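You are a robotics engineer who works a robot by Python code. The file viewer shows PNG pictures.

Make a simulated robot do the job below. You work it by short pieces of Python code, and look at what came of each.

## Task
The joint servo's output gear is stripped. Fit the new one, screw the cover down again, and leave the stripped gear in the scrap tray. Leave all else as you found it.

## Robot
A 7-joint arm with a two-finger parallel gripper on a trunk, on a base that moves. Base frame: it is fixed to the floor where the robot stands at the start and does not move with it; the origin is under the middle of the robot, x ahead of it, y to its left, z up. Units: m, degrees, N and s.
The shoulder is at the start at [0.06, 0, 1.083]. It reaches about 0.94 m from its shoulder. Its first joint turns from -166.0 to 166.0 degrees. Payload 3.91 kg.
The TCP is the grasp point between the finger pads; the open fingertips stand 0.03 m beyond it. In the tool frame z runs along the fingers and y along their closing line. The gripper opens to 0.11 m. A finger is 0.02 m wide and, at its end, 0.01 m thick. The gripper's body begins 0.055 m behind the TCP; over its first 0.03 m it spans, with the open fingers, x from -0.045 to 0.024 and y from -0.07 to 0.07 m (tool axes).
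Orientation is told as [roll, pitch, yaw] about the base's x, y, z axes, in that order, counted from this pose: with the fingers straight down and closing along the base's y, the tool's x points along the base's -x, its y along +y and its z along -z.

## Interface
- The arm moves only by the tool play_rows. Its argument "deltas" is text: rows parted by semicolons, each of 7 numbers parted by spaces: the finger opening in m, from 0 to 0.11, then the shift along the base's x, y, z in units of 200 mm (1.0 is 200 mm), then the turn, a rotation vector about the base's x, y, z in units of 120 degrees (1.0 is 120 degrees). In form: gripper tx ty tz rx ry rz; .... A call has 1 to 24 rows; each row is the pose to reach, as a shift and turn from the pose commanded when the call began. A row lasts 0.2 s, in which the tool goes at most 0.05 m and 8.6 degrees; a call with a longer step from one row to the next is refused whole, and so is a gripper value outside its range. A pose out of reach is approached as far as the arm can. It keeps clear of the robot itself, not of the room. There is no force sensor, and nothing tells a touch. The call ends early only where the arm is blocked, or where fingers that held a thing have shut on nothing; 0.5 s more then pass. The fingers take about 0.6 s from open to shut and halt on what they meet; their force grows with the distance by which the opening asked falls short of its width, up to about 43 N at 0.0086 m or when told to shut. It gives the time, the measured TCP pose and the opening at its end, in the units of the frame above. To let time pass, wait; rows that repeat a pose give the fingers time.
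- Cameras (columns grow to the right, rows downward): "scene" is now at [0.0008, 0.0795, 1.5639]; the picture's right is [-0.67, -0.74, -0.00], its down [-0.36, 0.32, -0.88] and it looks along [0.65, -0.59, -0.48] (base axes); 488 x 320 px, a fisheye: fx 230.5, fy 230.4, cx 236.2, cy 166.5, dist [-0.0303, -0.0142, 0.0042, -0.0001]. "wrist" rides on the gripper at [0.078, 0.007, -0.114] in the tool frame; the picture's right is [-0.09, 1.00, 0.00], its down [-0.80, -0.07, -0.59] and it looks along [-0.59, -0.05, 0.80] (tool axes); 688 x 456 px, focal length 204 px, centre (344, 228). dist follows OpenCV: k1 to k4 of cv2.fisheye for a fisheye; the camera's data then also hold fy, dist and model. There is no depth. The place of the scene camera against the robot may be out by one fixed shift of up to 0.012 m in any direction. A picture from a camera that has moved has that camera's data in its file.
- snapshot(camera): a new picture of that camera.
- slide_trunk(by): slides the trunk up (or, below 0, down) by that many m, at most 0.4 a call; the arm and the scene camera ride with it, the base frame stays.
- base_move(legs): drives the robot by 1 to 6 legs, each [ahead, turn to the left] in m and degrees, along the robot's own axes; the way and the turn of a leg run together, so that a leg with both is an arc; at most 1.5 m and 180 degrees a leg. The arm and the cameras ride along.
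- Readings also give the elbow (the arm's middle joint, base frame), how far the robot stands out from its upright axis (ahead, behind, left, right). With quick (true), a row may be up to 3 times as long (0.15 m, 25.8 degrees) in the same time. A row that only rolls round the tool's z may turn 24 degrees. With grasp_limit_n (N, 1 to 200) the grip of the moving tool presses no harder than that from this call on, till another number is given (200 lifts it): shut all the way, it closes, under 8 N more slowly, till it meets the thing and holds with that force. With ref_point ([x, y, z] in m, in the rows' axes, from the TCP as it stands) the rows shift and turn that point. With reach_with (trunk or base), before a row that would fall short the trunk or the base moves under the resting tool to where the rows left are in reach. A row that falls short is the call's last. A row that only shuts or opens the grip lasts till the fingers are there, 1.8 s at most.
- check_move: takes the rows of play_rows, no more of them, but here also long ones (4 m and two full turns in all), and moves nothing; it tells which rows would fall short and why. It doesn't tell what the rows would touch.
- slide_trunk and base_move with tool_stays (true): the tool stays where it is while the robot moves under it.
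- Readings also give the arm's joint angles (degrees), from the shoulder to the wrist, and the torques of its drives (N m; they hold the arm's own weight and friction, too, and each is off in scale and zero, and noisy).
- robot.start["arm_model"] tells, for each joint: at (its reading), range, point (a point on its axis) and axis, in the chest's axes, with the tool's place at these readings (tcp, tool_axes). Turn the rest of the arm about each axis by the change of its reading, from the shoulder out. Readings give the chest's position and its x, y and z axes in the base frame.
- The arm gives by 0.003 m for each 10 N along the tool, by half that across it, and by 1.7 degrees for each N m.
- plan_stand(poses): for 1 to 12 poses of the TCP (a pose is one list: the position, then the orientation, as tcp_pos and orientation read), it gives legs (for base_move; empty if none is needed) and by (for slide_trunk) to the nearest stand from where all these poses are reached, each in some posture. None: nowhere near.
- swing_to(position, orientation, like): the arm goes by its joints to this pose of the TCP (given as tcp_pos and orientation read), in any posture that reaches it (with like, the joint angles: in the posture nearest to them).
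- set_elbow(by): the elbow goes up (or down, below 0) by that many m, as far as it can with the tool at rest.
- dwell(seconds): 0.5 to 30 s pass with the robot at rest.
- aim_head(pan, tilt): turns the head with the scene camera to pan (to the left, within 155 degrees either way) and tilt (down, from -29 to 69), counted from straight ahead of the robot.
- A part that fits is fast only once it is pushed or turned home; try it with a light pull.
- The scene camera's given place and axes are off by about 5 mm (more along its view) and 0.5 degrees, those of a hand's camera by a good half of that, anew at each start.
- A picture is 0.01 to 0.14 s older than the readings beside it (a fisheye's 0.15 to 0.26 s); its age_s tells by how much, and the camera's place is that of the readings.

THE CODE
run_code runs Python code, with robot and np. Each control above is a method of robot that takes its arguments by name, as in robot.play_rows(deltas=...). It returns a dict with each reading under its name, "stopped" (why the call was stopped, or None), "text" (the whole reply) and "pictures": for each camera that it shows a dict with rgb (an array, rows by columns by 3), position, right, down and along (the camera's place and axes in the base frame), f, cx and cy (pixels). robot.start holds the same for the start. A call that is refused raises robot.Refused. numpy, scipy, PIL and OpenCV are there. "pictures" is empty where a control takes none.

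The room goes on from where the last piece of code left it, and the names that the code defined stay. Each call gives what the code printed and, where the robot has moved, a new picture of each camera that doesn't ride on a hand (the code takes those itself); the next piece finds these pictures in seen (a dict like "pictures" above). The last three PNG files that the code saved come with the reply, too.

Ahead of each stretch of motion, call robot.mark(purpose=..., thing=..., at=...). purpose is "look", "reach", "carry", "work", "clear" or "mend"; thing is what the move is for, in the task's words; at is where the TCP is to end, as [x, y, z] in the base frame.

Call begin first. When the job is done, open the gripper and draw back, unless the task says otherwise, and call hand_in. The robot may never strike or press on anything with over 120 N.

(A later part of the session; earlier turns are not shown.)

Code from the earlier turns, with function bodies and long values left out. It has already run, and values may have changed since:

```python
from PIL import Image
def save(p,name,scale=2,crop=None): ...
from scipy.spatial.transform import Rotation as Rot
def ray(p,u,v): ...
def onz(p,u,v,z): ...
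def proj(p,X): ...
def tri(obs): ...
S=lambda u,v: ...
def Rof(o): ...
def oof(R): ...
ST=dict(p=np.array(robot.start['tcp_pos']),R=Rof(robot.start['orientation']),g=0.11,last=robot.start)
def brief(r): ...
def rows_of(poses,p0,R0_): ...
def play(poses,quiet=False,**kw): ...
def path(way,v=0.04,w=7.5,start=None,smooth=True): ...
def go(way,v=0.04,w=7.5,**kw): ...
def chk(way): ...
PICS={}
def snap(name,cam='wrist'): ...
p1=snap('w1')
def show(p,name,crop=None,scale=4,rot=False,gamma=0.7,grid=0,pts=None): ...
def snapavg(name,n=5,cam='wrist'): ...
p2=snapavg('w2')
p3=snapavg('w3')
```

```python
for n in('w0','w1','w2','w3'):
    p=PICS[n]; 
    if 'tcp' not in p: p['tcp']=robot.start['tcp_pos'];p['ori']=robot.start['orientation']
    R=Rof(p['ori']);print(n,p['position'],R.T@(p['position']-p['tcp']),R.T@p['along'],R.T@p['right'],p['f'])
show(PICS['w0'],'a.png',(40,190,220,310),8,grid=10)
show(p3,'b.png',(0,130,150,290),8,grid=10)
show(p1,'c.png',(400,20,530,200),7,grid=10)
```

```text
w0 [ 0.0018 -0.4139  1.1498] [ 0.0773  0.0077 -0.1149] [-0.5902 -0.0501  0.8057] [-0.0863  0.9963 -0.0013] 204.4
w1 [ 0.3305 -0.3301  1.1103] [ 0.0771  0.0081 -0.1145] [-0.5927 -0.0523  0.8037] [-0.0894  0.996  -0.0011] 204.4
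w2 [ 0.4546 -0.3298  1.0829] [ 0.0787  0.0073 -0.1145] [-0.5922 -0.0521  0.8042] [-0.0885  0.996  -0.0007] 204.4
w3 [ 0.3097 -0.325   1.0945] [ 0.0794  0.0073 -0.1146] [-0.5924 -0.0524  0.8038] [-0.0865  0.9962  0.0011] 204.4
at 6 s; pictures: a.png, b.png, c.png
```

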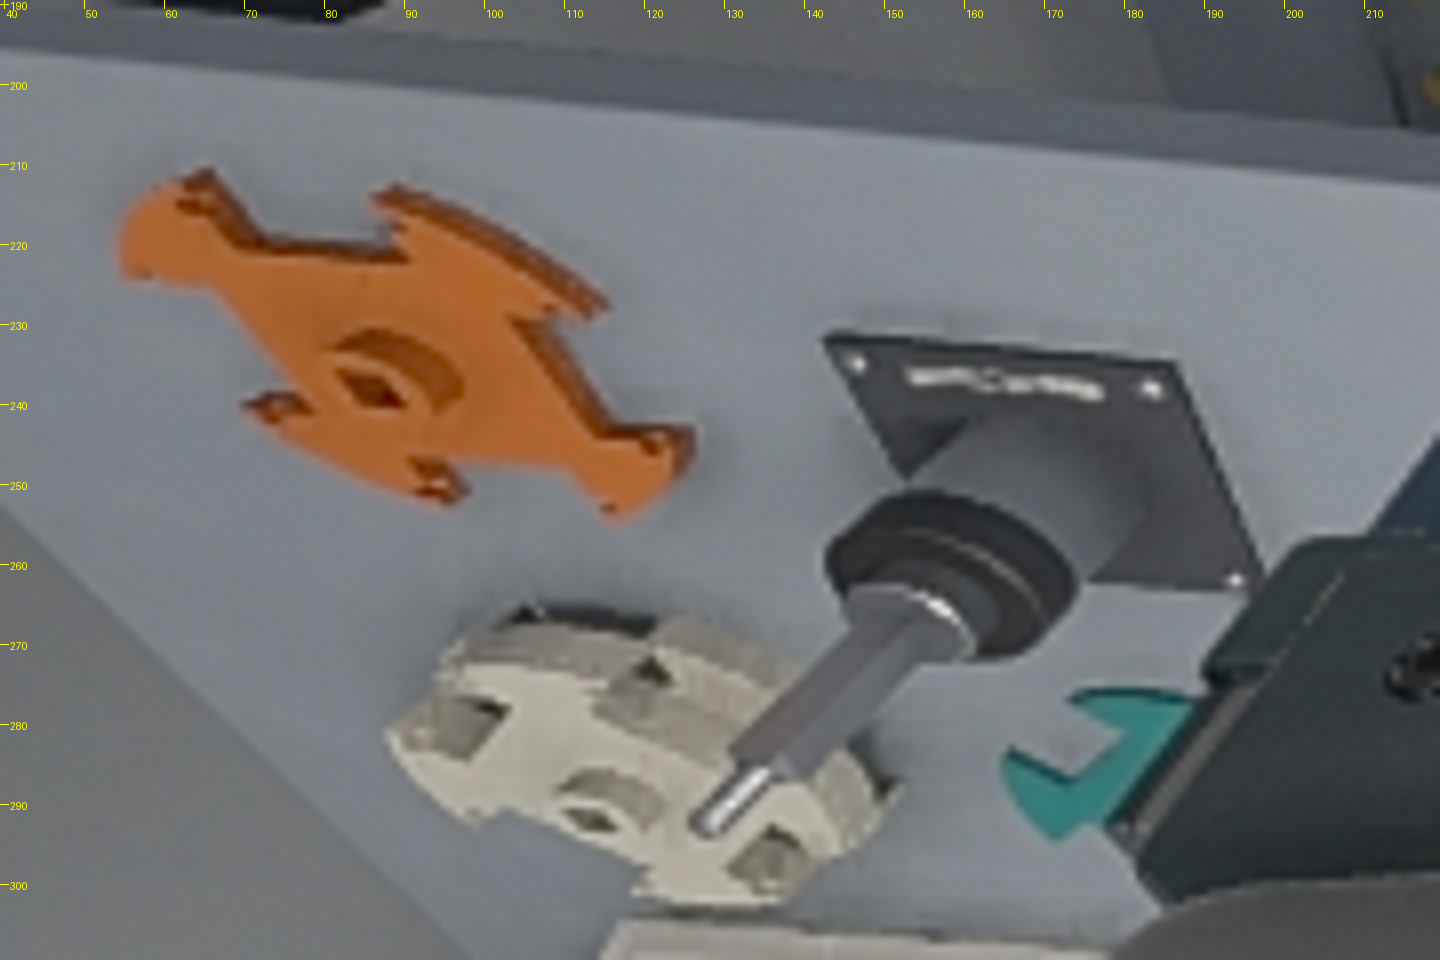

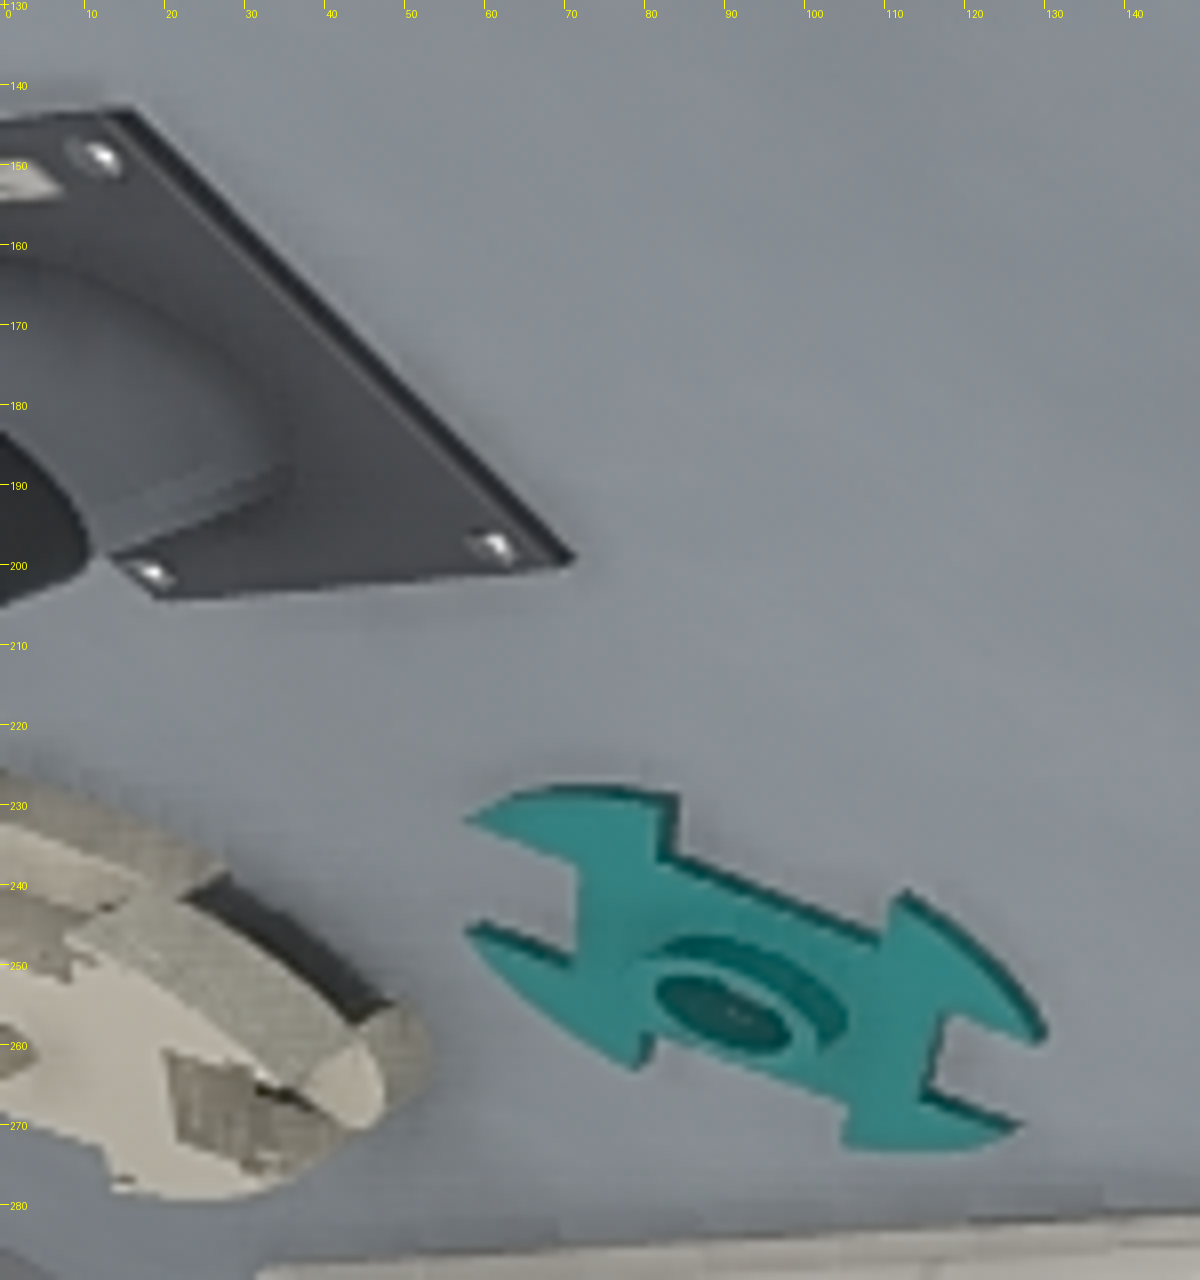

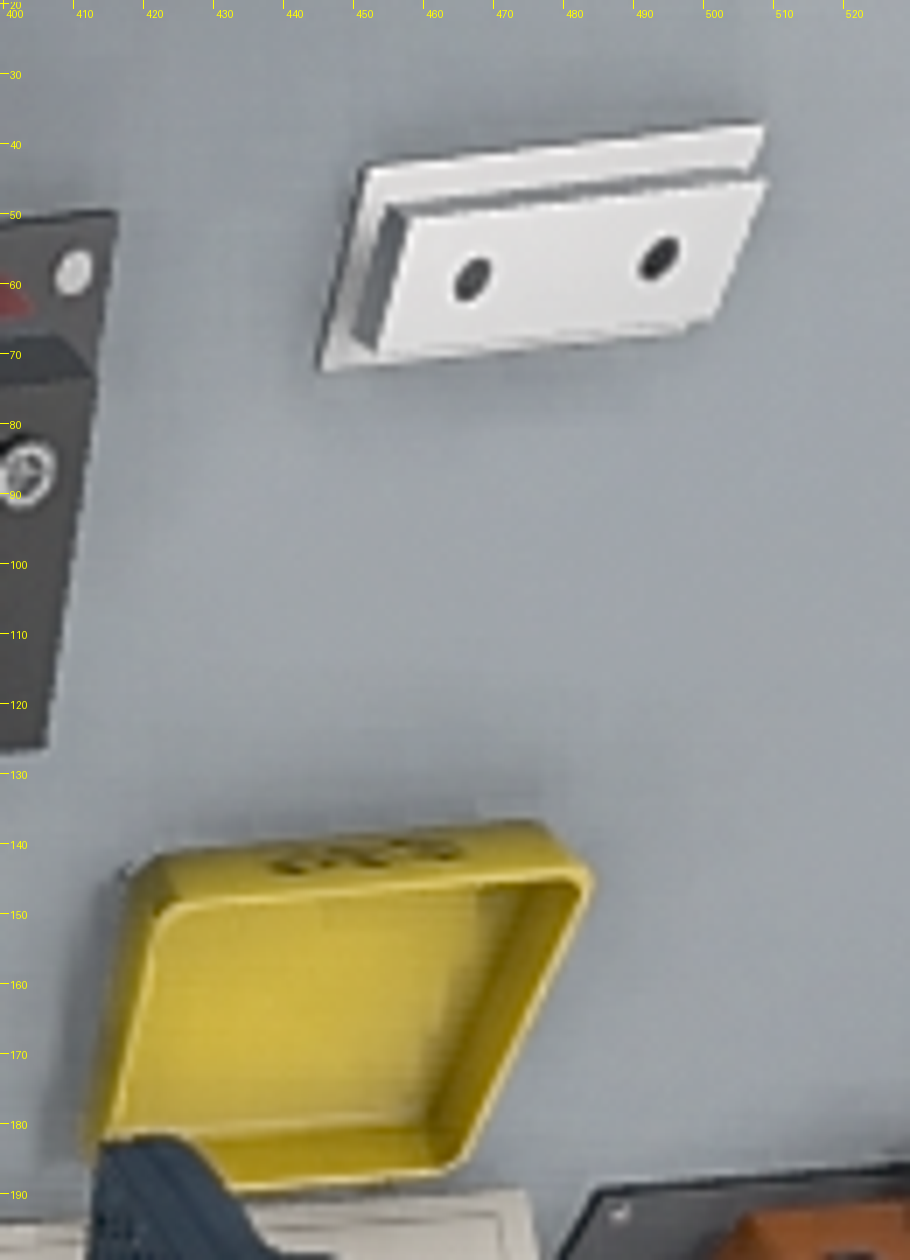

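```python
def C(crop,s): return lambda x,y:(crop[0]+x/s-.5,crop[1]+y/s-.5)
A=C((40,190),8);B=C((0,130),8)
w0=PICS['w0']
for a_,b_ in [((1174,361),(133,106)),((1150,388),(96,158)),((1236,580),(492,546)),((1072,698),(463,821)),((1003,757),(464,932))]:
    print(tri([(w0,*A(*a_)),(p3,*B(*b_))]))
D=C((220,30),5);E=C((270,30),9);F=C((400,20),7)
for n,a_,b_ in [('sA',D(916,710),E(1203,520)),('sB',D(502,866),E(384,890)),('shaft',D(590,830),E(548,790)),('boltL',D(940,581),E(1265,262)),('boltR',D(428,626),E(205,378)),('h1',D(1191,588),F(472,279)),('h2',D(1307,577),F(659,259))]:
    print(n,tri([(p3,*a_),(p1,*b_)]))
for z in (.79,.8):
  print([onz(p3,*D(*q),z) for q in[(976,287),(546,340),(112,385),(320,285),(335,443)]])
```

```text
(array([ 0.249 , -0.7838,  0.7965]), [0.0004, 0.0004])
(array([ 0.254 , -0.7904,  0.8021]), [0.0011, 0.0011])
(array([ 0.3281, -0.8065,  0.8017]), [0.0012, 0.0012])
(array([ 0.3765, -0.889 ,  0.8008]), [0.0018, 0.0018])
(array([ 0.4011, -0.927 ,  0.8011]), [0.0008, 0.0008])
sA (array([ 0.4226, -0.2828,  0.8463]), [0.0, 0.0])
sB (array([ 0.4321, -0.3963,  0.8517]), [0.0004, 0.0004])
shaft (array([ 0.4205, -0.3674,  0.868 ]), [0.0, 0.0])
boltL (array([ 0.4204, -0.2569,  0.7646]), [0.0001, 0.0001])
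boltR (array([ 0.3865, -0.4123,  0.7694]), [0.0004, 0.0004])
h1 (array([ 0.4382, -0.19  ,  0.7809]), [0.0005, 0.0005])
h2 (array([ 0.4465, -0.1553,  0.7767]), [0.0005, 0.0005])
[array([ 0.3446, -0.2459,  0.79  ]), array([ 0.3245, -0.3505,  0.79  ]), array([ 0.3016, -0.4609,  0.79  ]), array([ 0.2978, -0.3998,  0.79  ]), array([ 0.3302, -0.4118,  0.79  ])]
[array([ 0.3434, -0.2485,  0.8   ]), array([ 0.3241, -0.3496,  0.8   ]), array([ 0.3018, -0.4564,  0.8   ]), array([ 0.2982, -0.3973,  0.8   ]), array([ 0.3295, -0.4089,  0.8   ])]
at 6 s; pictures: none, as the robot has not moved
```

```python
Z=np.array([0,0,1.])
def unit(v): v=np.array(v,float); return v/np.linalg.norm(v)
def Rgrasp(u,al):
    a=np.radians(al); z=u*np.cos(a)-Z*np.sin(a); x=u*np.sin(a)+Z*np.cos(a); return np.c_[x,np.cross(z,x),z]
u=unit([.197,.98,0]);Rg=Rgrasp(u,25);print(oof(Rg))
chk([([.307,-.43,.90],Rg,.07),([.307,-.427,.822],Rg,.07)])
AM=robot.start['arm_model']
def fk(q,allpts=False):
    T=np.eye(4);P=[]
    for i in range(7):
        R=Rot.from_rotvec(unit(AM['axis'][i])*np.radians(q[i]-AM['at'][i])).as_matrix();pt=np.array(AM['point'][i])
        P.append(T[:3,:3]@pt+T[:3,3])
        M=np.eye(4);M[:3,:3]=R;M[:3,3]=pt-R@pt;T=T@M
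    p=T[:3,:3]@np.array(AM['tcp'])+T[:3,3];R=T[:3,:3]@np.array(AM['tool_axes']).T
    c=np.array(ST['last']['chest position'])
    return (p+c,R,np.array(P)+c) if allpts else (p+c,R)
def simq(poses,q):
    q=np.array(q,float);out=[]
    for p,R,g in poses:
        for it in range(8):
            p0,Rr=fk(q);e=np.r_[p-p0,Rot.from_matrix(R@Rr.T).as_rotvec()]
            J=np.zeros((6,7))
            for i in range(7):
                dq=q.copy();dq[i]+=.01;p1_,R1=fk(dq);J[:,i]=np.r_[p1_-p0,Rot.from_matrix(R1@Rr.T).as_rotvec()]/.01
            q+=np.linalg.pinv(J)@e
        out.append(q.copy())
    return np.array(out)
Q=simq(path([([.307,-.43,.90],Rg,.07),([.307,-.427,.822],Rg,.07)]),ST['last']['joint angles']);print(Q.round(0));print(fk(Q[-1],True)[2])
print(ST['last']['text'])
print(tri([(w0,*A(705,825)),(seen['scene'],331,197)]))
```

```text
[  -0.       65.     -101.3661]
every row is in reach
[[ 50.  28.   2. 107.  -1.  48. -32.]
 [ 50.  31.   1. 103.   1.  53. -30.]
 [ 51.  33.   1. 100.   3.  58. -27.]
 [ 52.  36.  -0.  97.   5.  64. -24.]
 [ 53.  39.  -1.  93.   7.  69. -21.]
 [ 54.  42.  -2.  90.   9.  74. -18.]
 [ 55.  45.  -3.  87.  11.  78. -15.]
 [ 56.  48.  -3.  84.  13.  83. -12.]
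 [ 58.  51.  -4.  80.  15.  87.  -8.]
 [ 59.  54.  -5.  78.  18.  92.  -4.]
 [ 60.  57.  -5.  75.  20.  96.  -0.]
 [ 62.  59.  -6.  72.  23.  99.   4.]
 [ 64.  62.  -6.  70.  26. 103.   8.]
 [ 65.  64.  -7.  68.  29. 105.  13.]
 [ 67.  67.  -7.  66.  32. 108.  18.]
 [ 67.  70.  -7.  64.  33. 107.  19.]
 [ 67.  75.  -7.  62.  33. 105.  18.]
 [ 67.  76.  -7.  61.  33. 105.  18.]]
[[ 0.0597  0.0001  0.9228]
 [ 0.0597  0.0001  1.0828]
 [ 0.1022 -0.1021  1.11  ]
 [ 0.2007 -0.3506  1.1373]
 [ 0.2316 -0.4502  1.0815]
 [ 0.2704 -0.6091  0.9086]
 [ 0.2829 -0.5469  0.8791]]
clock: 6.4
tcp_pos: [0.3861, -0.3486, 0.9801]
orientation: [-0.1, -0.1, -11.8]
width: 0.1099
joint angles: [49.2, 26.4, 2.8, 108.8, -1.9, 44.7, -33.6]
joint torques: [0.57, -15.91, -0.21, -6.12, -0.07, -0.06, -0.03]
elbow: [0.1926, -0.1508, 1.4051]
joints allow a turn about the tool's z of: [260.0, -190.0]
trunk travel left (down, up): [-0.528, 0.082]
robot x, y, heading: [-0.0005, 0.0025, 0.2]
stands out: [0.445, 0.25, 0.258, 0.419]
chest position: [-0.0003, 0.0, 1.0827]
chest axes: [[1.0, 0.0, -0.0002], [0.0, 1.0, 0.0001], [0.0002, -0.0001, 1.0]]
head pan, tilt: [-42.3, 28.8]
(array([ 0.3465, -0.9286,  0.8651]), [0.0024, 0.0024])
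at 6 s; pictures: scene
```

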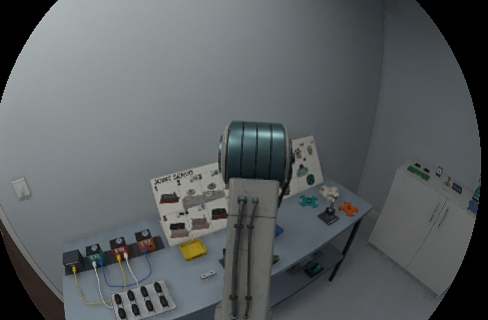

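```python
robot.mark(purpose='reach',thing='screwdriver',at=[.307,-.43,.89])
go([([.307,-.43,.89],Rg,.07)])
p4=snapavg('w4');show(p4,'a.png',None,2);show(p4,'b.png',(130,40,430,250),5,grid=20)
```

```text
t 9.8 tcp [0.307, -0.4306, 0.8898] ori [0.1, 64.9, -101.1] w 0.07 stopped None
  q [67.3, 68.3, -7.2, 65.3, 33.0, 108.0, 18.9] tau [0.56, -24.34, -0.45, -5.07, 0.4, 0.8, -0.09]
at 10 s; pictures: scene, a.png, b.png
```

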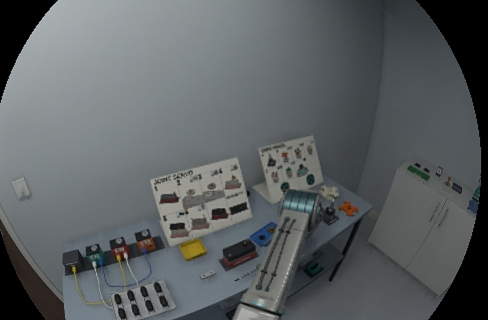

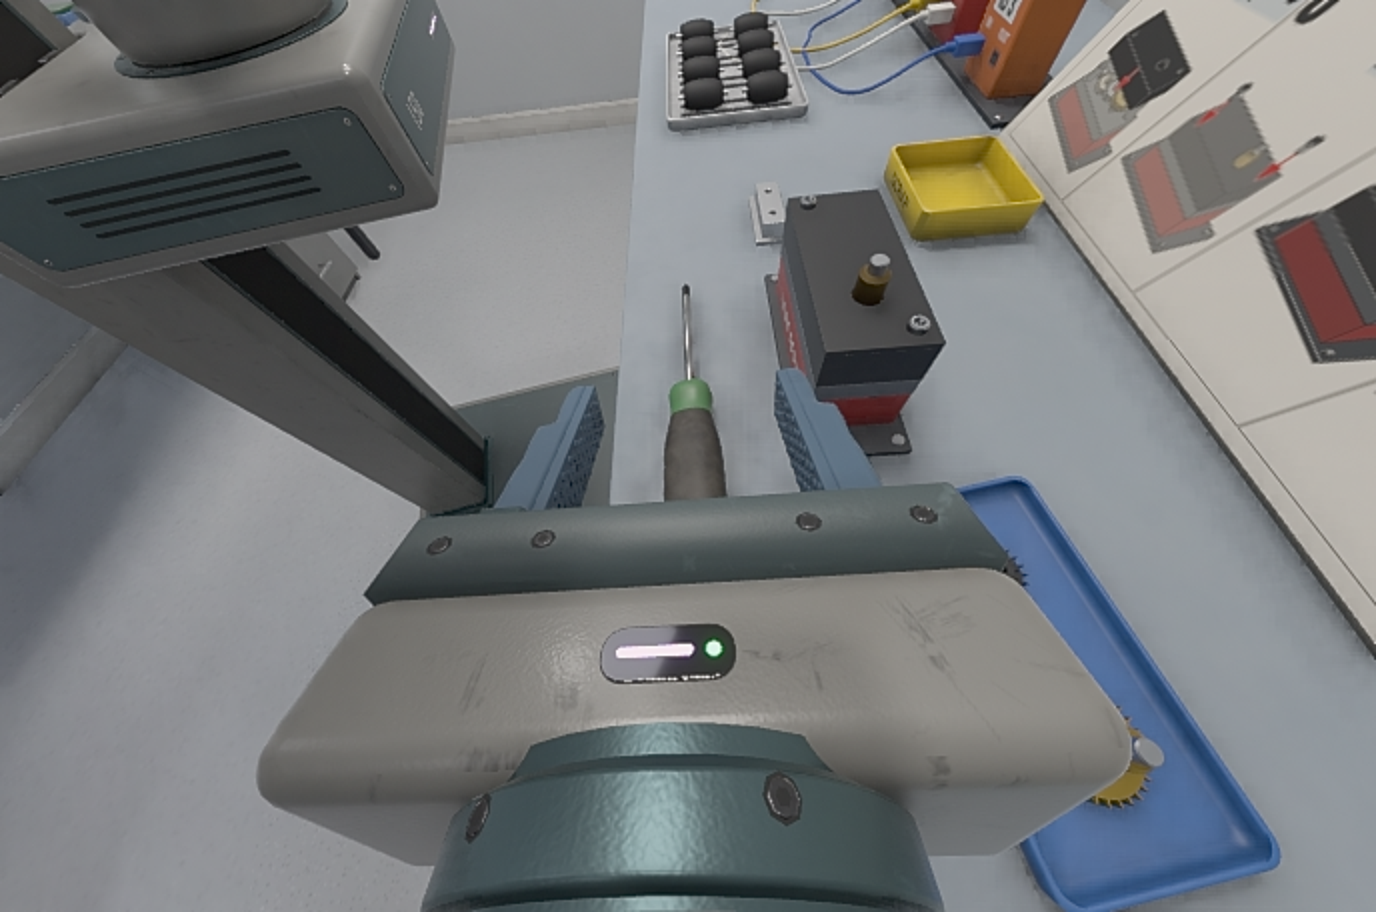

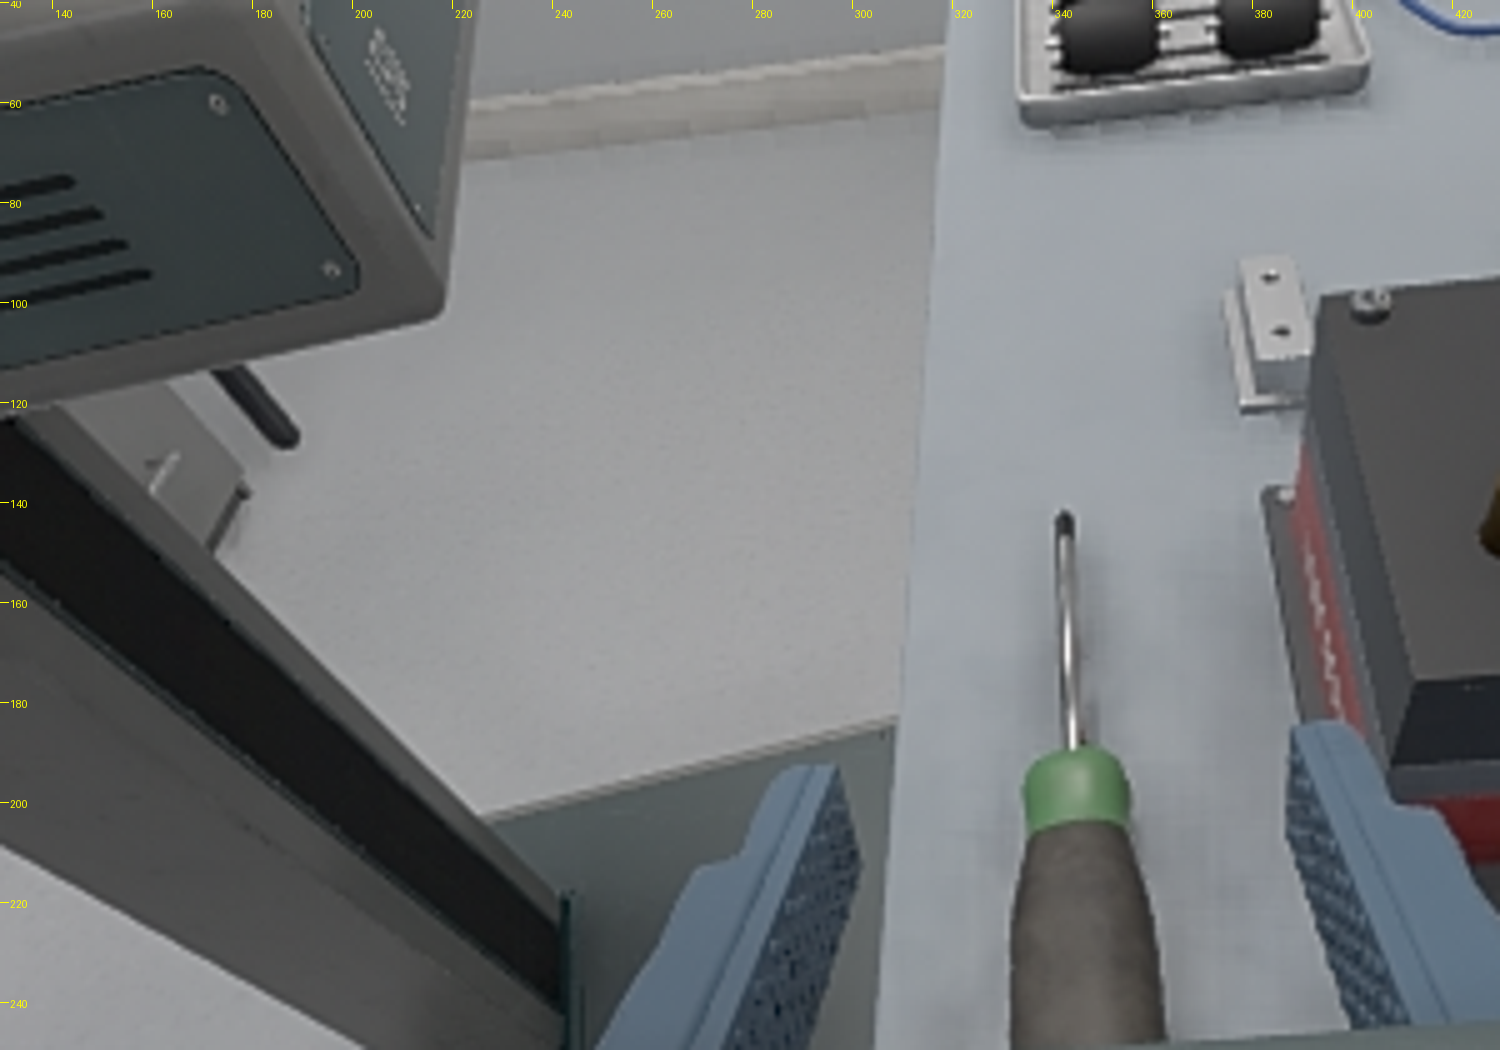

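```python
show(p4,'a.png',(370,85,480,235),9,grid=10)
show(p3,'b.png',(295,125,500,215),8,grid=10)
show(p4,'c.png',(470,230,650,456),5,grid=10)
```

```text
at 10 s; pictures: a.png, b.png, c.png
```

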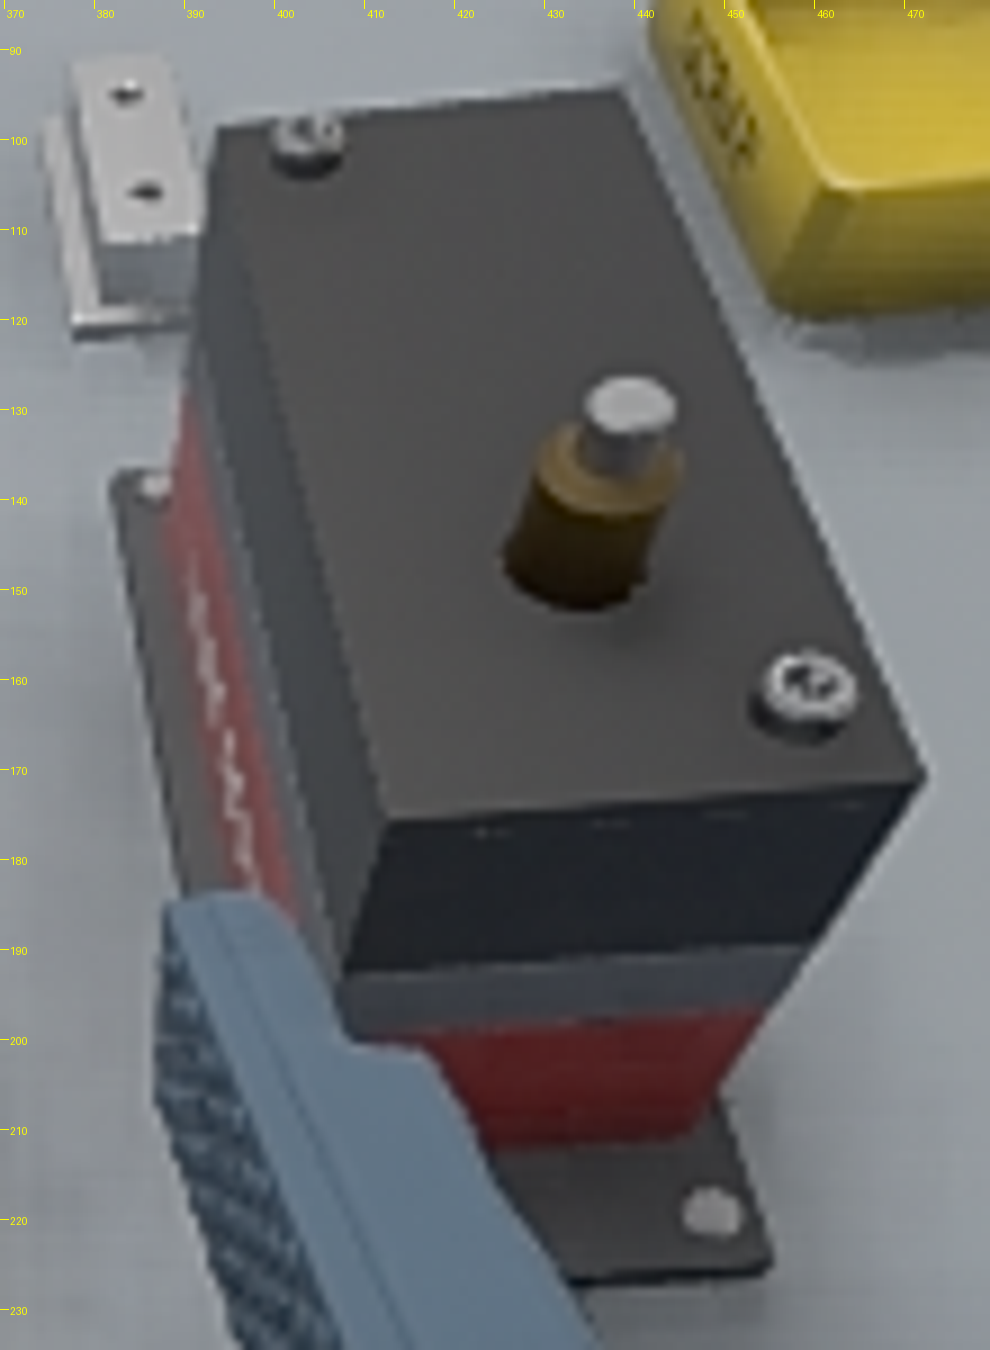

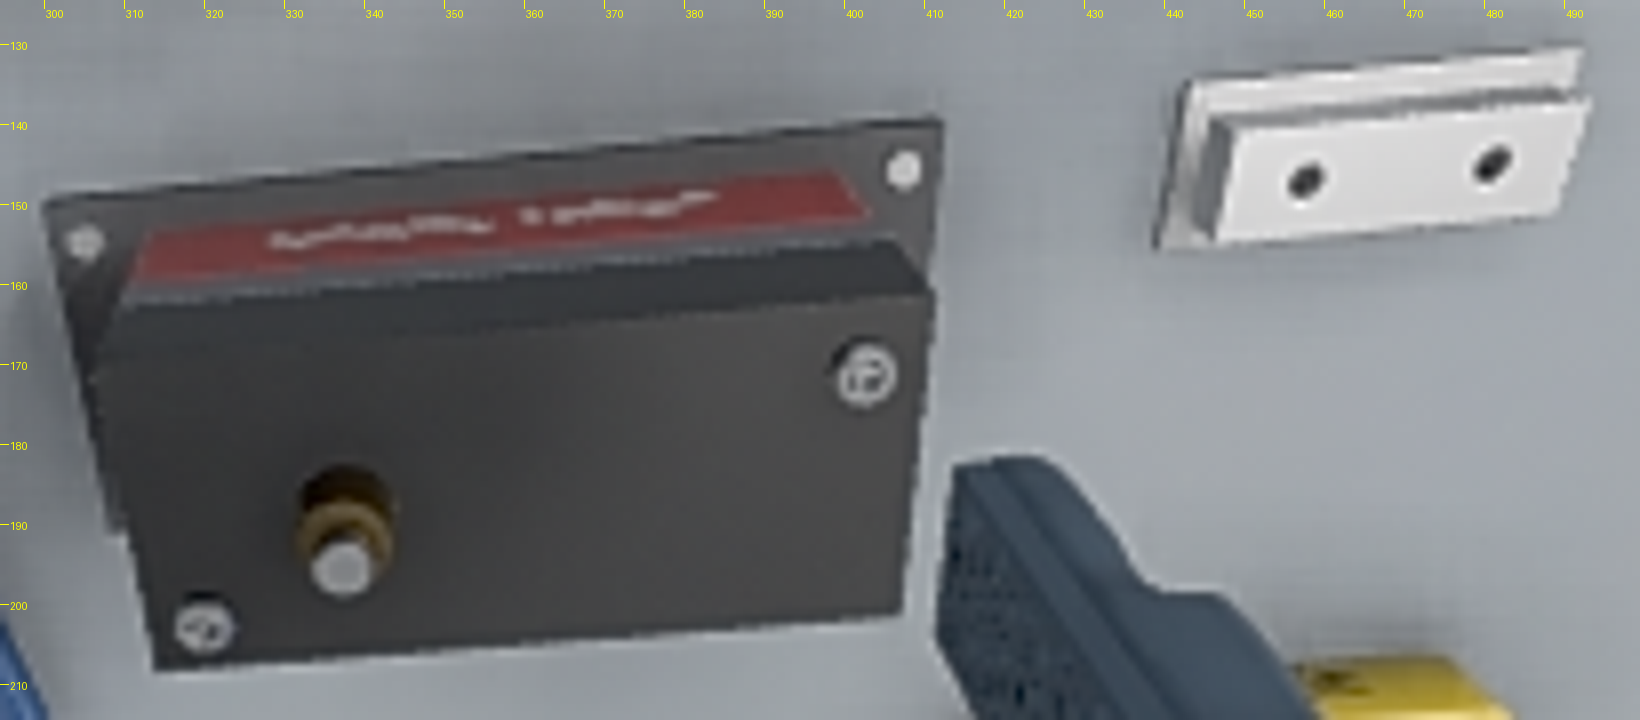

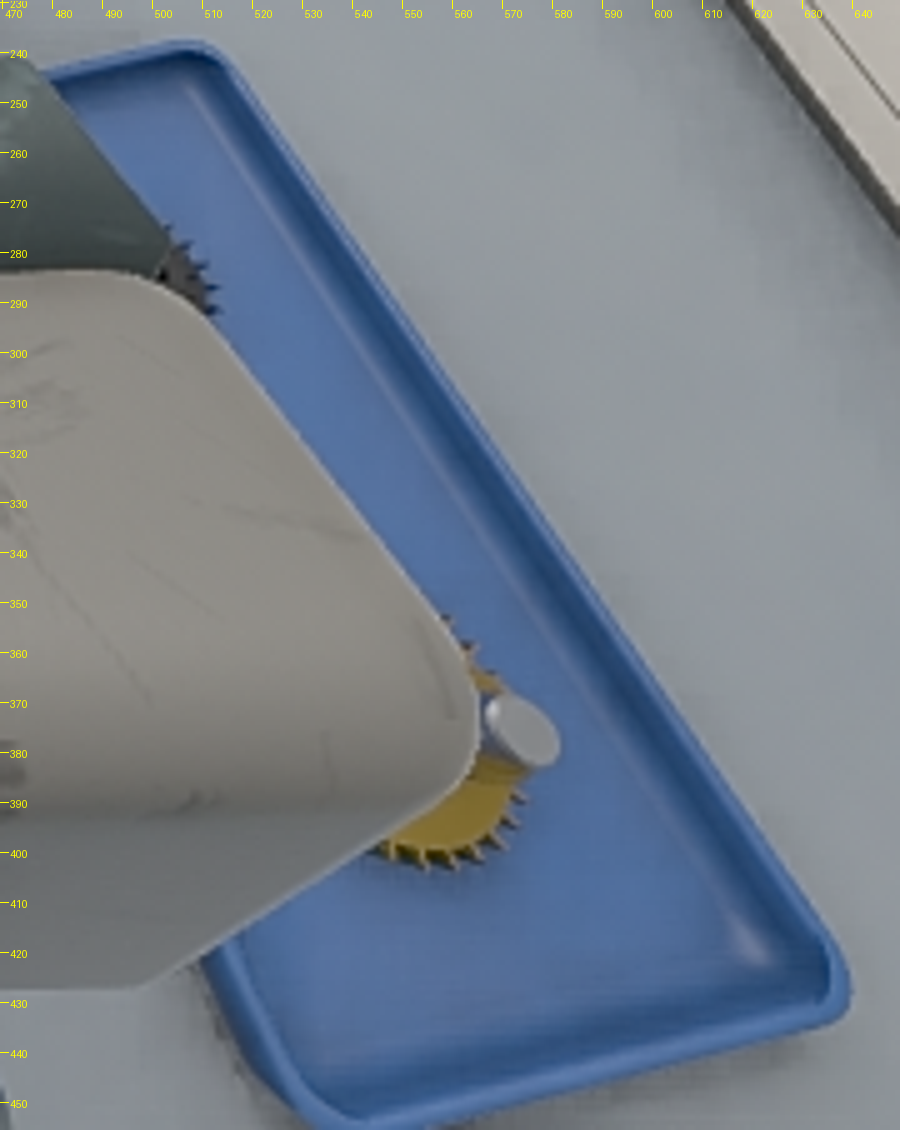

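```python
from scipy.optimize import least_squares
G=C((370,85),9);H=C((295,125),8);I_=C((130,40),5);J_=C((470,230),5);K_=C((170,90),10)
OBS={}
def add(pic,**kw):
    for k,v in kw.items(): OBS[(pic,k)]=tuple(v)
add('w4',sA=G(309,134),sB=G(811,684),shaft=G(631,404),c1=G(217,129),c2=G(621,88),c3=G(927,776),c4=G(388,822),h1=G(145,191),h2=G(126,95),bL=G(156,486),tip=I_(1064,510),ng=J_(522,732),hc1=G(100,243),hp1=G(76,315),cb4=G(342,975))
add('w3',sA=H(866,375),sB=H(204,626),shaft=H(343,567),c1=H(934,292),c2=H(901,614),c3=H(154,672),c4=H(92,367),h1=H(1306,180),h2=H(1492,164),bL=H(904,169),bR=H(85,242),tip=D(976,287),ng=D(36,958),hc1=H(1234,127),hp1=H(1194,83),cb4=H(121,308))
add('w1',sA=E(1203,520),sB=E(384,890),shaft=E(548,790),c1=E(1293,392),c2=E(1229,871),c3=E(327,959),c4=E(231,509),h1=F(472,279),h2=F(659,259),bL=E(1265,262),bR=E(205,378),ng=K_(434,661),hc1=F(414,217),hp1=F(371,168),cb4=E(256,444))
add('w0',o1=A(1174,361),o2=A(1072,698),o3=A(1003,757));add('w3',o1=B(133,106),o2=B(463,821),o3=B(464,932))
CAL=dict(dt=np.zeros(3),dr=np.zeros(3),per={});PT={}
def cam(n,dt=None,dr=None,per=None):
    p=PICS[n] if isinstance(n,str) else n
    dt=CAL['dt'] if dt is None else dt;dr=CAL['dr'] if dr is None else dr
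    if per is None: per=CAL['per'].get(n,np.zeros(6)) if isinstance(n,str) else np.zeros(6)
    R=np.c_[p['right'],p['down'],p['along']];pos=p['position']+R@dt+per[:3];R=R@Rot.from_rotvec(dr+per[3:]).as_matrix()
    return dict(rgb=p['rgb'],position=pos,right=R[:,0],down=R[:,1],along=R[:,2],f=p['f'],cx=343.5,cy=227.5,tcp=p['tcp'],ori=p['ori'])
def BA(verbose=True,sp=.0004,sr=.0008):
    pics=sorted({a for a,b in OBS});names=sorted({b for a,b in OBS if sum(1 for c,d in OBS if d==b)>1})
    X0=[tri([(cam(a),*uv) for (a,b),uv in OBS.items() if b==n])[0] for n in names]
    keys=[k for k in OBS if k[1] in names];m=len(pics)
    def f(x):
        cs={a:cam(a,x[:3],x[3:6],x[6+6*i:12+6*i]) for i,a in enumerate(pics)};P=dict(zip(names,x[6+6*m:].reshape(-1,3)))
        r=[(proj(cs[a],P[b])-OBS[a,b])/.3 for a,b in keys]
        ex=[(P[a][2]-P[b][2])/.0002 for a,b in[('c1','c2'),('c2','c3'),('c3','c4'),('sA','sB'),('h1','h2'),('bL','bR')]]
        return np.r_[np.concatenate(r),ex,x[:3]/.002,x[3:6]/.004,(x[6:6+6*m].reshape(-1,6)/([sp]*3+[sr]*3)).ravel()]
    s=least_squares(f,np.r_[CAL['dt'],CAL['dr'],np.zeros(6*m),np.ravel(X0)],x_scale=1e-3,loss='soft_l1',f_scale=2);x=s.x
    sd=np.sqrt(np.diag(np.linalg.inv(s.jac.T@s.jac)))
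    CAL.update(dt=x[:3],dr=x[3:6],per={a:x[6+6*i:12+6*i] for i,a in enumerate(pics)});PT.update(zip(names,x[6+6*m:].reshape(-1,3)))
    res=s.fun[:2*len(keys)].reshape(-1,2)*.3
    print('dt',x[:3],sd[:3],'dr deg',np.degrees(x[3:6]),np.degrees(sd[3:6]),'rms',res.std(),[(k,r.round(1)) for k,r in zip(keys,res) if np.abs(r).max()>.8])
    if verbose:
        for n,e in zip(names,sd[6+6*m:].reshape(-1,3)): print(n,PT[n],e)
BA()
print([np.linalg.norm(PT[a]-PT[b]) for a,b in[('c1','c2'),('c2','c3'),('c3','c4'),('c4','c1')]],unit(PT['c1']+PT['c2']-PT['c3']-PT['c4']))
# bench edge
def plane(p,a,b):
    o,d1=ray(p,*a);o,d2=ray(p,*b);return o,unit(np.cross(d1,d2))
o,n=plane(cam('w3'),D(0,131),D(1000,6))
for q in(I_(947,5),I_(876,1040)):
    o2,d=ray(cam('w4'),*q);print('edge',o2+d*((o-o2)@n)/(d@n))
print('holder foot',tri([(cam('w4'),*G(74,340)),(cam('w3'),*H(1185,81)),(cam('w1'),*F(362,163))]))
print('plate foot',tri([(cam('w4'),*G(109,482)),(cam('w3'),*H(940,117)),(cam('w1'),*E(1317,178))]))
```

```text
dt [ 0.002   0.0023 -0.0038] [0.0019 0.0013 0.0019] dr deg [ 0.2183 -0.078   0.2441] [0.1357 0.105  0.1789] rms 0.1944977847315085 []
bL [ 0.4091 -0.2609  0.8043] [0.0032 0.0025 0.0043]
bR [ 0.3793 -0.4011  0.8043] [0.0027 0.001  0.0043]
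c1 [ 0.4056 -0.2722  0.868 ] [0.0031 0.0023 0.0033]
c2 [ 0.4566 -0.2826  0.868 ] [0.0038 0.0021 0.0033]
c3 [ 0.4315 -0.4005  0.8681] [0.0034 0.001  0.0033]
c4 [ 0.3807 -0.3896  0.868 ] [0.0027 0.001  0.0033]
cb4 [ 0.381  -0.3893  0.8428] [0.0027 0.001  0.0036]
h1 [ 0.4272 -0.1991  0.8143] [0.0035 0.0034 0.0043]
h2 [ 0.4336 -0.1696  0.8143] [0.0036 0.0039 0.0043]
hc1 [ 0.4155 -0.2098  0.8139] [0.0033 0.0033 0.0043]
hp1 [ 0.41   -0.2129  0.8037] [0.0032 0.0032 0.0044]
ng [ 0.4339 -0.558   0.8289] [0.0035 0.0025 0.0041]
o1 [ 0.2471 -0.7815  0.7994] [0.0022 0.0021 0.0027]
o2 [ 0.3744 -0.886   0.8047] [0.0024 0.0029 0.003 ]
o3 [ 0.3992 -0.9254  0.8038] [0.0025 0.0029 0.003 ]
sA [ 0.4135 -0.2835  0.8718] [0.0031 0.0021 0.0032]
sB [ 0.424  -0.3888  0.8718] [0.0033 0.001  0.0032]
shaft [ 0.413  -0.3619  0.8873] [0.0031 0.0012 0.003 ]
tip [ 0.3441 -0.245   0.8044] [0.0023 0.0027 0.0043]
[np.float64(0.05200322159109535), np.float64(0.12058228581145775), np.float64(0.05195801354190304), np.float64(0.12002630602600504)] [ 0.208   0.9781 -0.    ]
edge [0.3826 0.1921 0.7792]
edge [ 0.2617 -0.3974  0.7962]
holder foot (array([ 0.4104, -0.2125,  0.7987]), [0.0002, 0.0003, 0.0003])
plate foot (array([ 0.4034, -0.2533,  0.8009]), [0.0001, 0.0001, 0.0001])
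at 10 s; pictures: none, as the robot has not moved
```

```python
def multi(items,name,scale=12,gamma=.7):
    ims=[]
    for it in items:
        show(it[0],'/tmp/_t.bmp',it[1],scale,gamma=gamma,grid=10,pts=it[2] if len(it)>2 else None);ims.append(Image.open('/tmp/_t.bmp').copy())
    W=sum(i.width for i in ims);im=Image.new('RGB',(W,max(i.height for i in ims)));x=0
    for i in ims: im.paste(i,(x,0));x+=i.width
    im.save(name)
multi([(p4,(270,180,320,260)),(p4,(375,180,425,260))],'a.png')
multi([(p2,(245,175,295,260)),(p2,(400,175,450,260))],'b.png')
show(p3,'c.png',(235,70,425,130),8,grid=10)
```

```text
at 10 s; pictures: a.png, b.png, c.png
```

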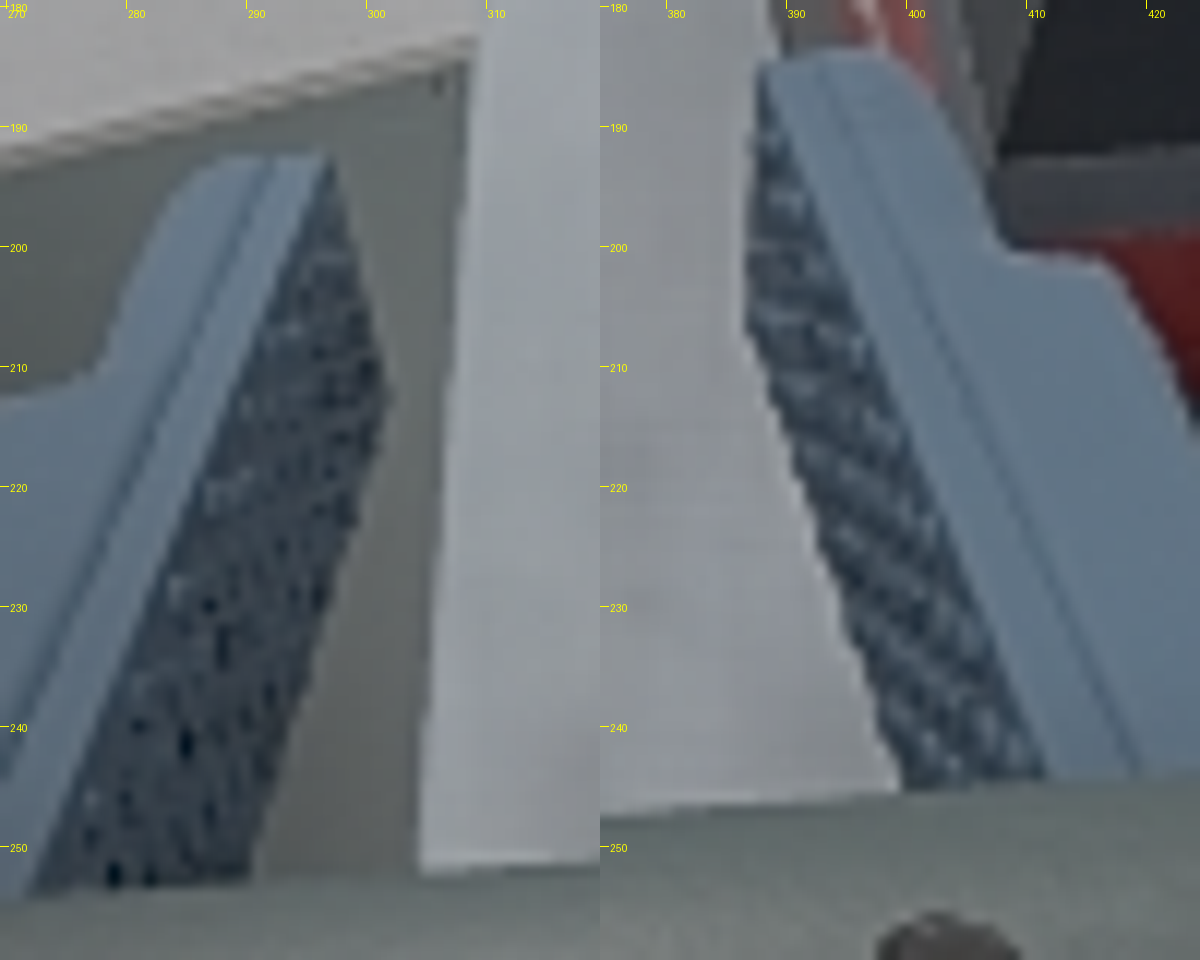

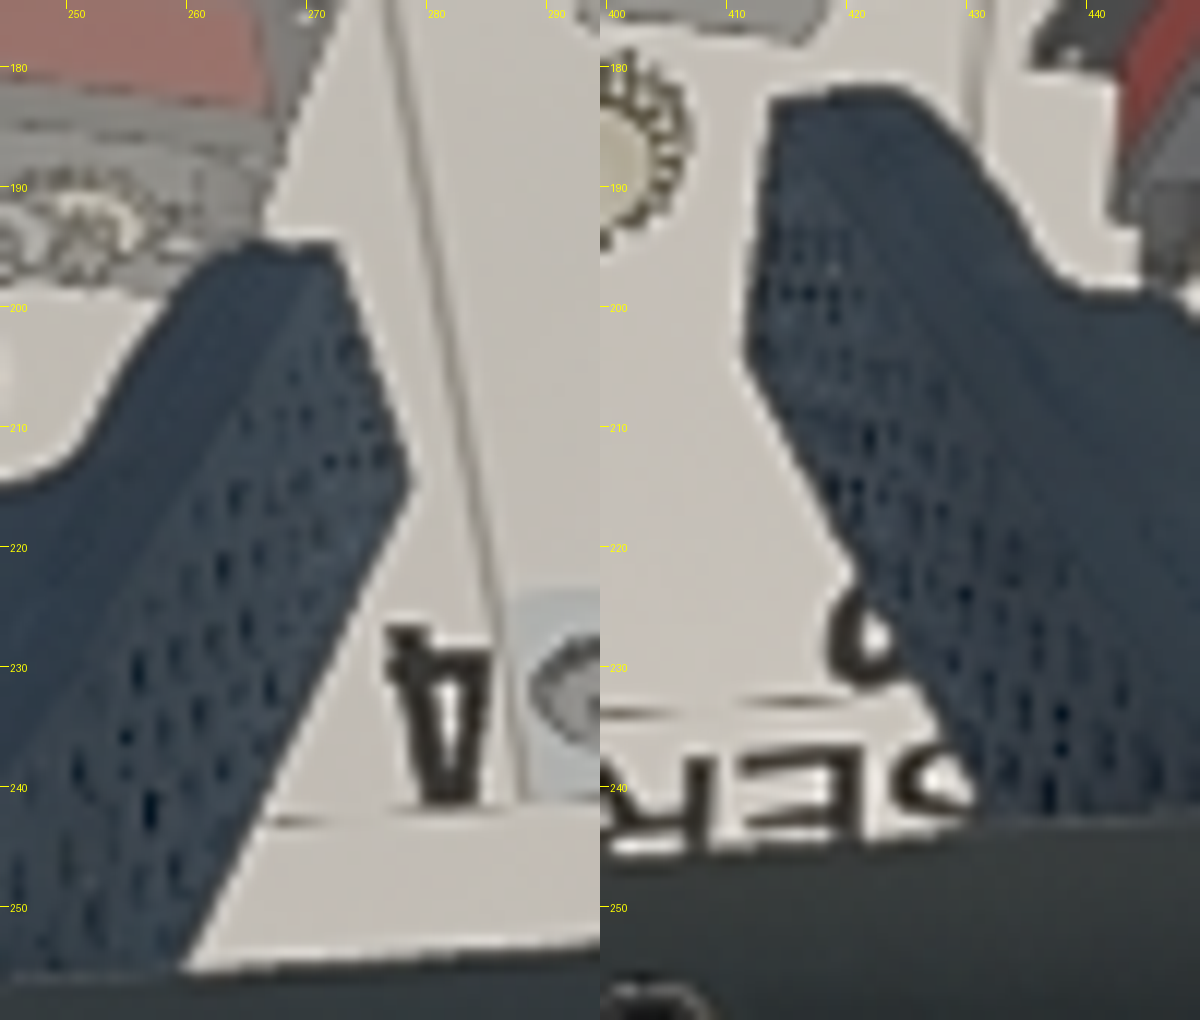

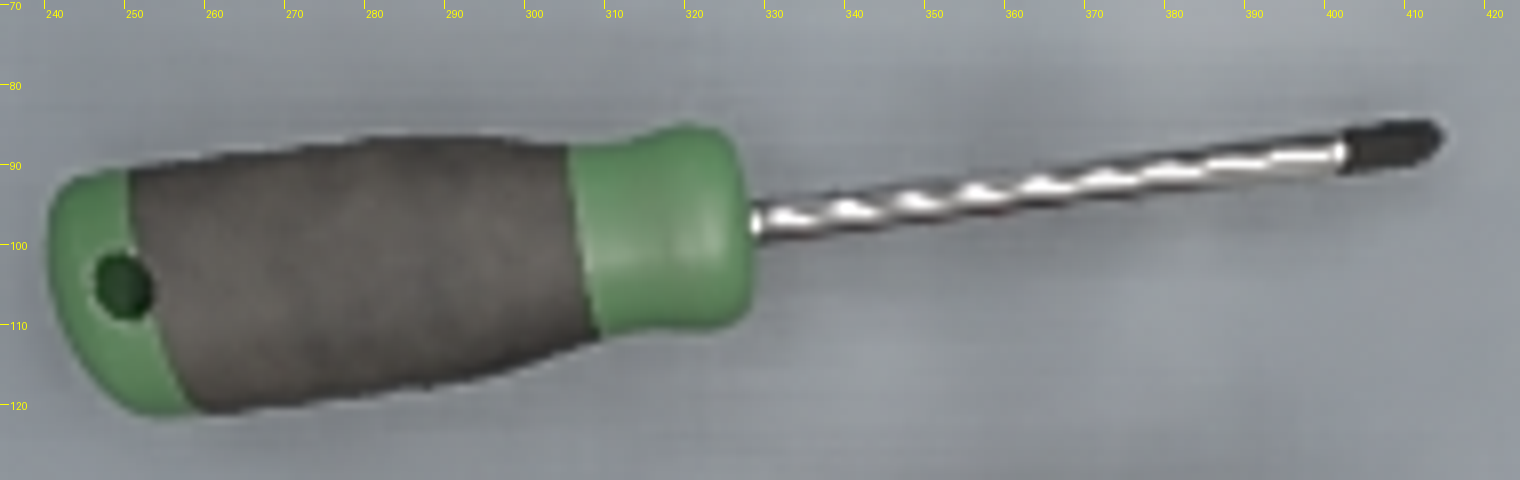

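```python
def mount():
    ts=[];Rs=[]
    for n,p in PICS.items():
        if n[0]!='w':continue
        R=Rof(p['ori']);ts.append(R.T@(p['position']-p['tcp']));Rs.append(R.T@np.c_[p['right'],p['down'],p['along']])
    return np.mean(ts,0),Rot.from_matrix(Rs).mean().as_matrix(),np.std(ts,0)
MT,MR,sdv=mount();print(MT,sdv,MR)
MT=np.clip(MT,np.array([.078,.007,-.114])-.0005,np.array([.078,.007,-.114])+.0005)
def toolcam(dt=None,dr=None):
    return cam(dict(rgb=None,position=MT,right=MR[:,0],down=MR[:,1],along=MR[:,2],f=204.4,tcp=0,ori=0),dt,dr)
a1=C((270,180),12);a2=C((375-50,180),12);b1=C((245,175),12);b2=C((350,175),12)
FT=[(a1(331,154),1,-.035),(a1(394,388),-1,-.035),(a2(759,62),1,.035),(a2(742,322),-1,.035),(b1(335,243),1,-.055),(b1(414,486),-1,-.055),(b2(770,100),1,.055),(b2(742,358),-1,.055)]
for tc in(toolcam(np.zeros(3),np.zeros(3)),toolcam()):
    for uv,sx,y in FT:
        o,d=ray(tc,*uv);print(o+d*(.03-o[2])/d[2],y)
    print()
```

```text
[ 0.0784  0.0073 -0.1142] [0.0011 0.0007 0.0007] [[-0.0879 -0.8012 -0.5919]
 [ 0.9961 -0.0711 -0.0516]
 [-0.0007 -0.5941  0.8044]]
[ 0.0094 -0.035   0.03  ] -0.035
[-0.0086 -0.0346  0.03  ] -0.035
[0.0096 0.0351 0.03  ] 0.035
[-0.0094  0.0347  0.03  ] 0.035
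[ 0.009  -0.0547  0.03  ] -0.055
[-0.0099 -0.0548  0.03  ] -0.055
[0.0094 0.0545 0.03  ] 0.055
[-0.0093  0.0548  0.03  ] 0.055

[ 0.0084 -0.0341  0.03  ] -0.035
[-0.01   -0.0338  0.03  ] -0.035
[0.0083 0.0379 0.03  ] 0.035
[-0.0113  0.0374  0.03  ] 0.035
[ 0.0081 -0.0544  0.03  ] -0.055
[-0.0113 -0.0545  0.03  ] -0.055
[0.008  0.0579 0.03  ] 0.055
[-0.0113  0.0581  0.03  ] 0.055
at 10 s; pictures: none, as the robot has not moved
```

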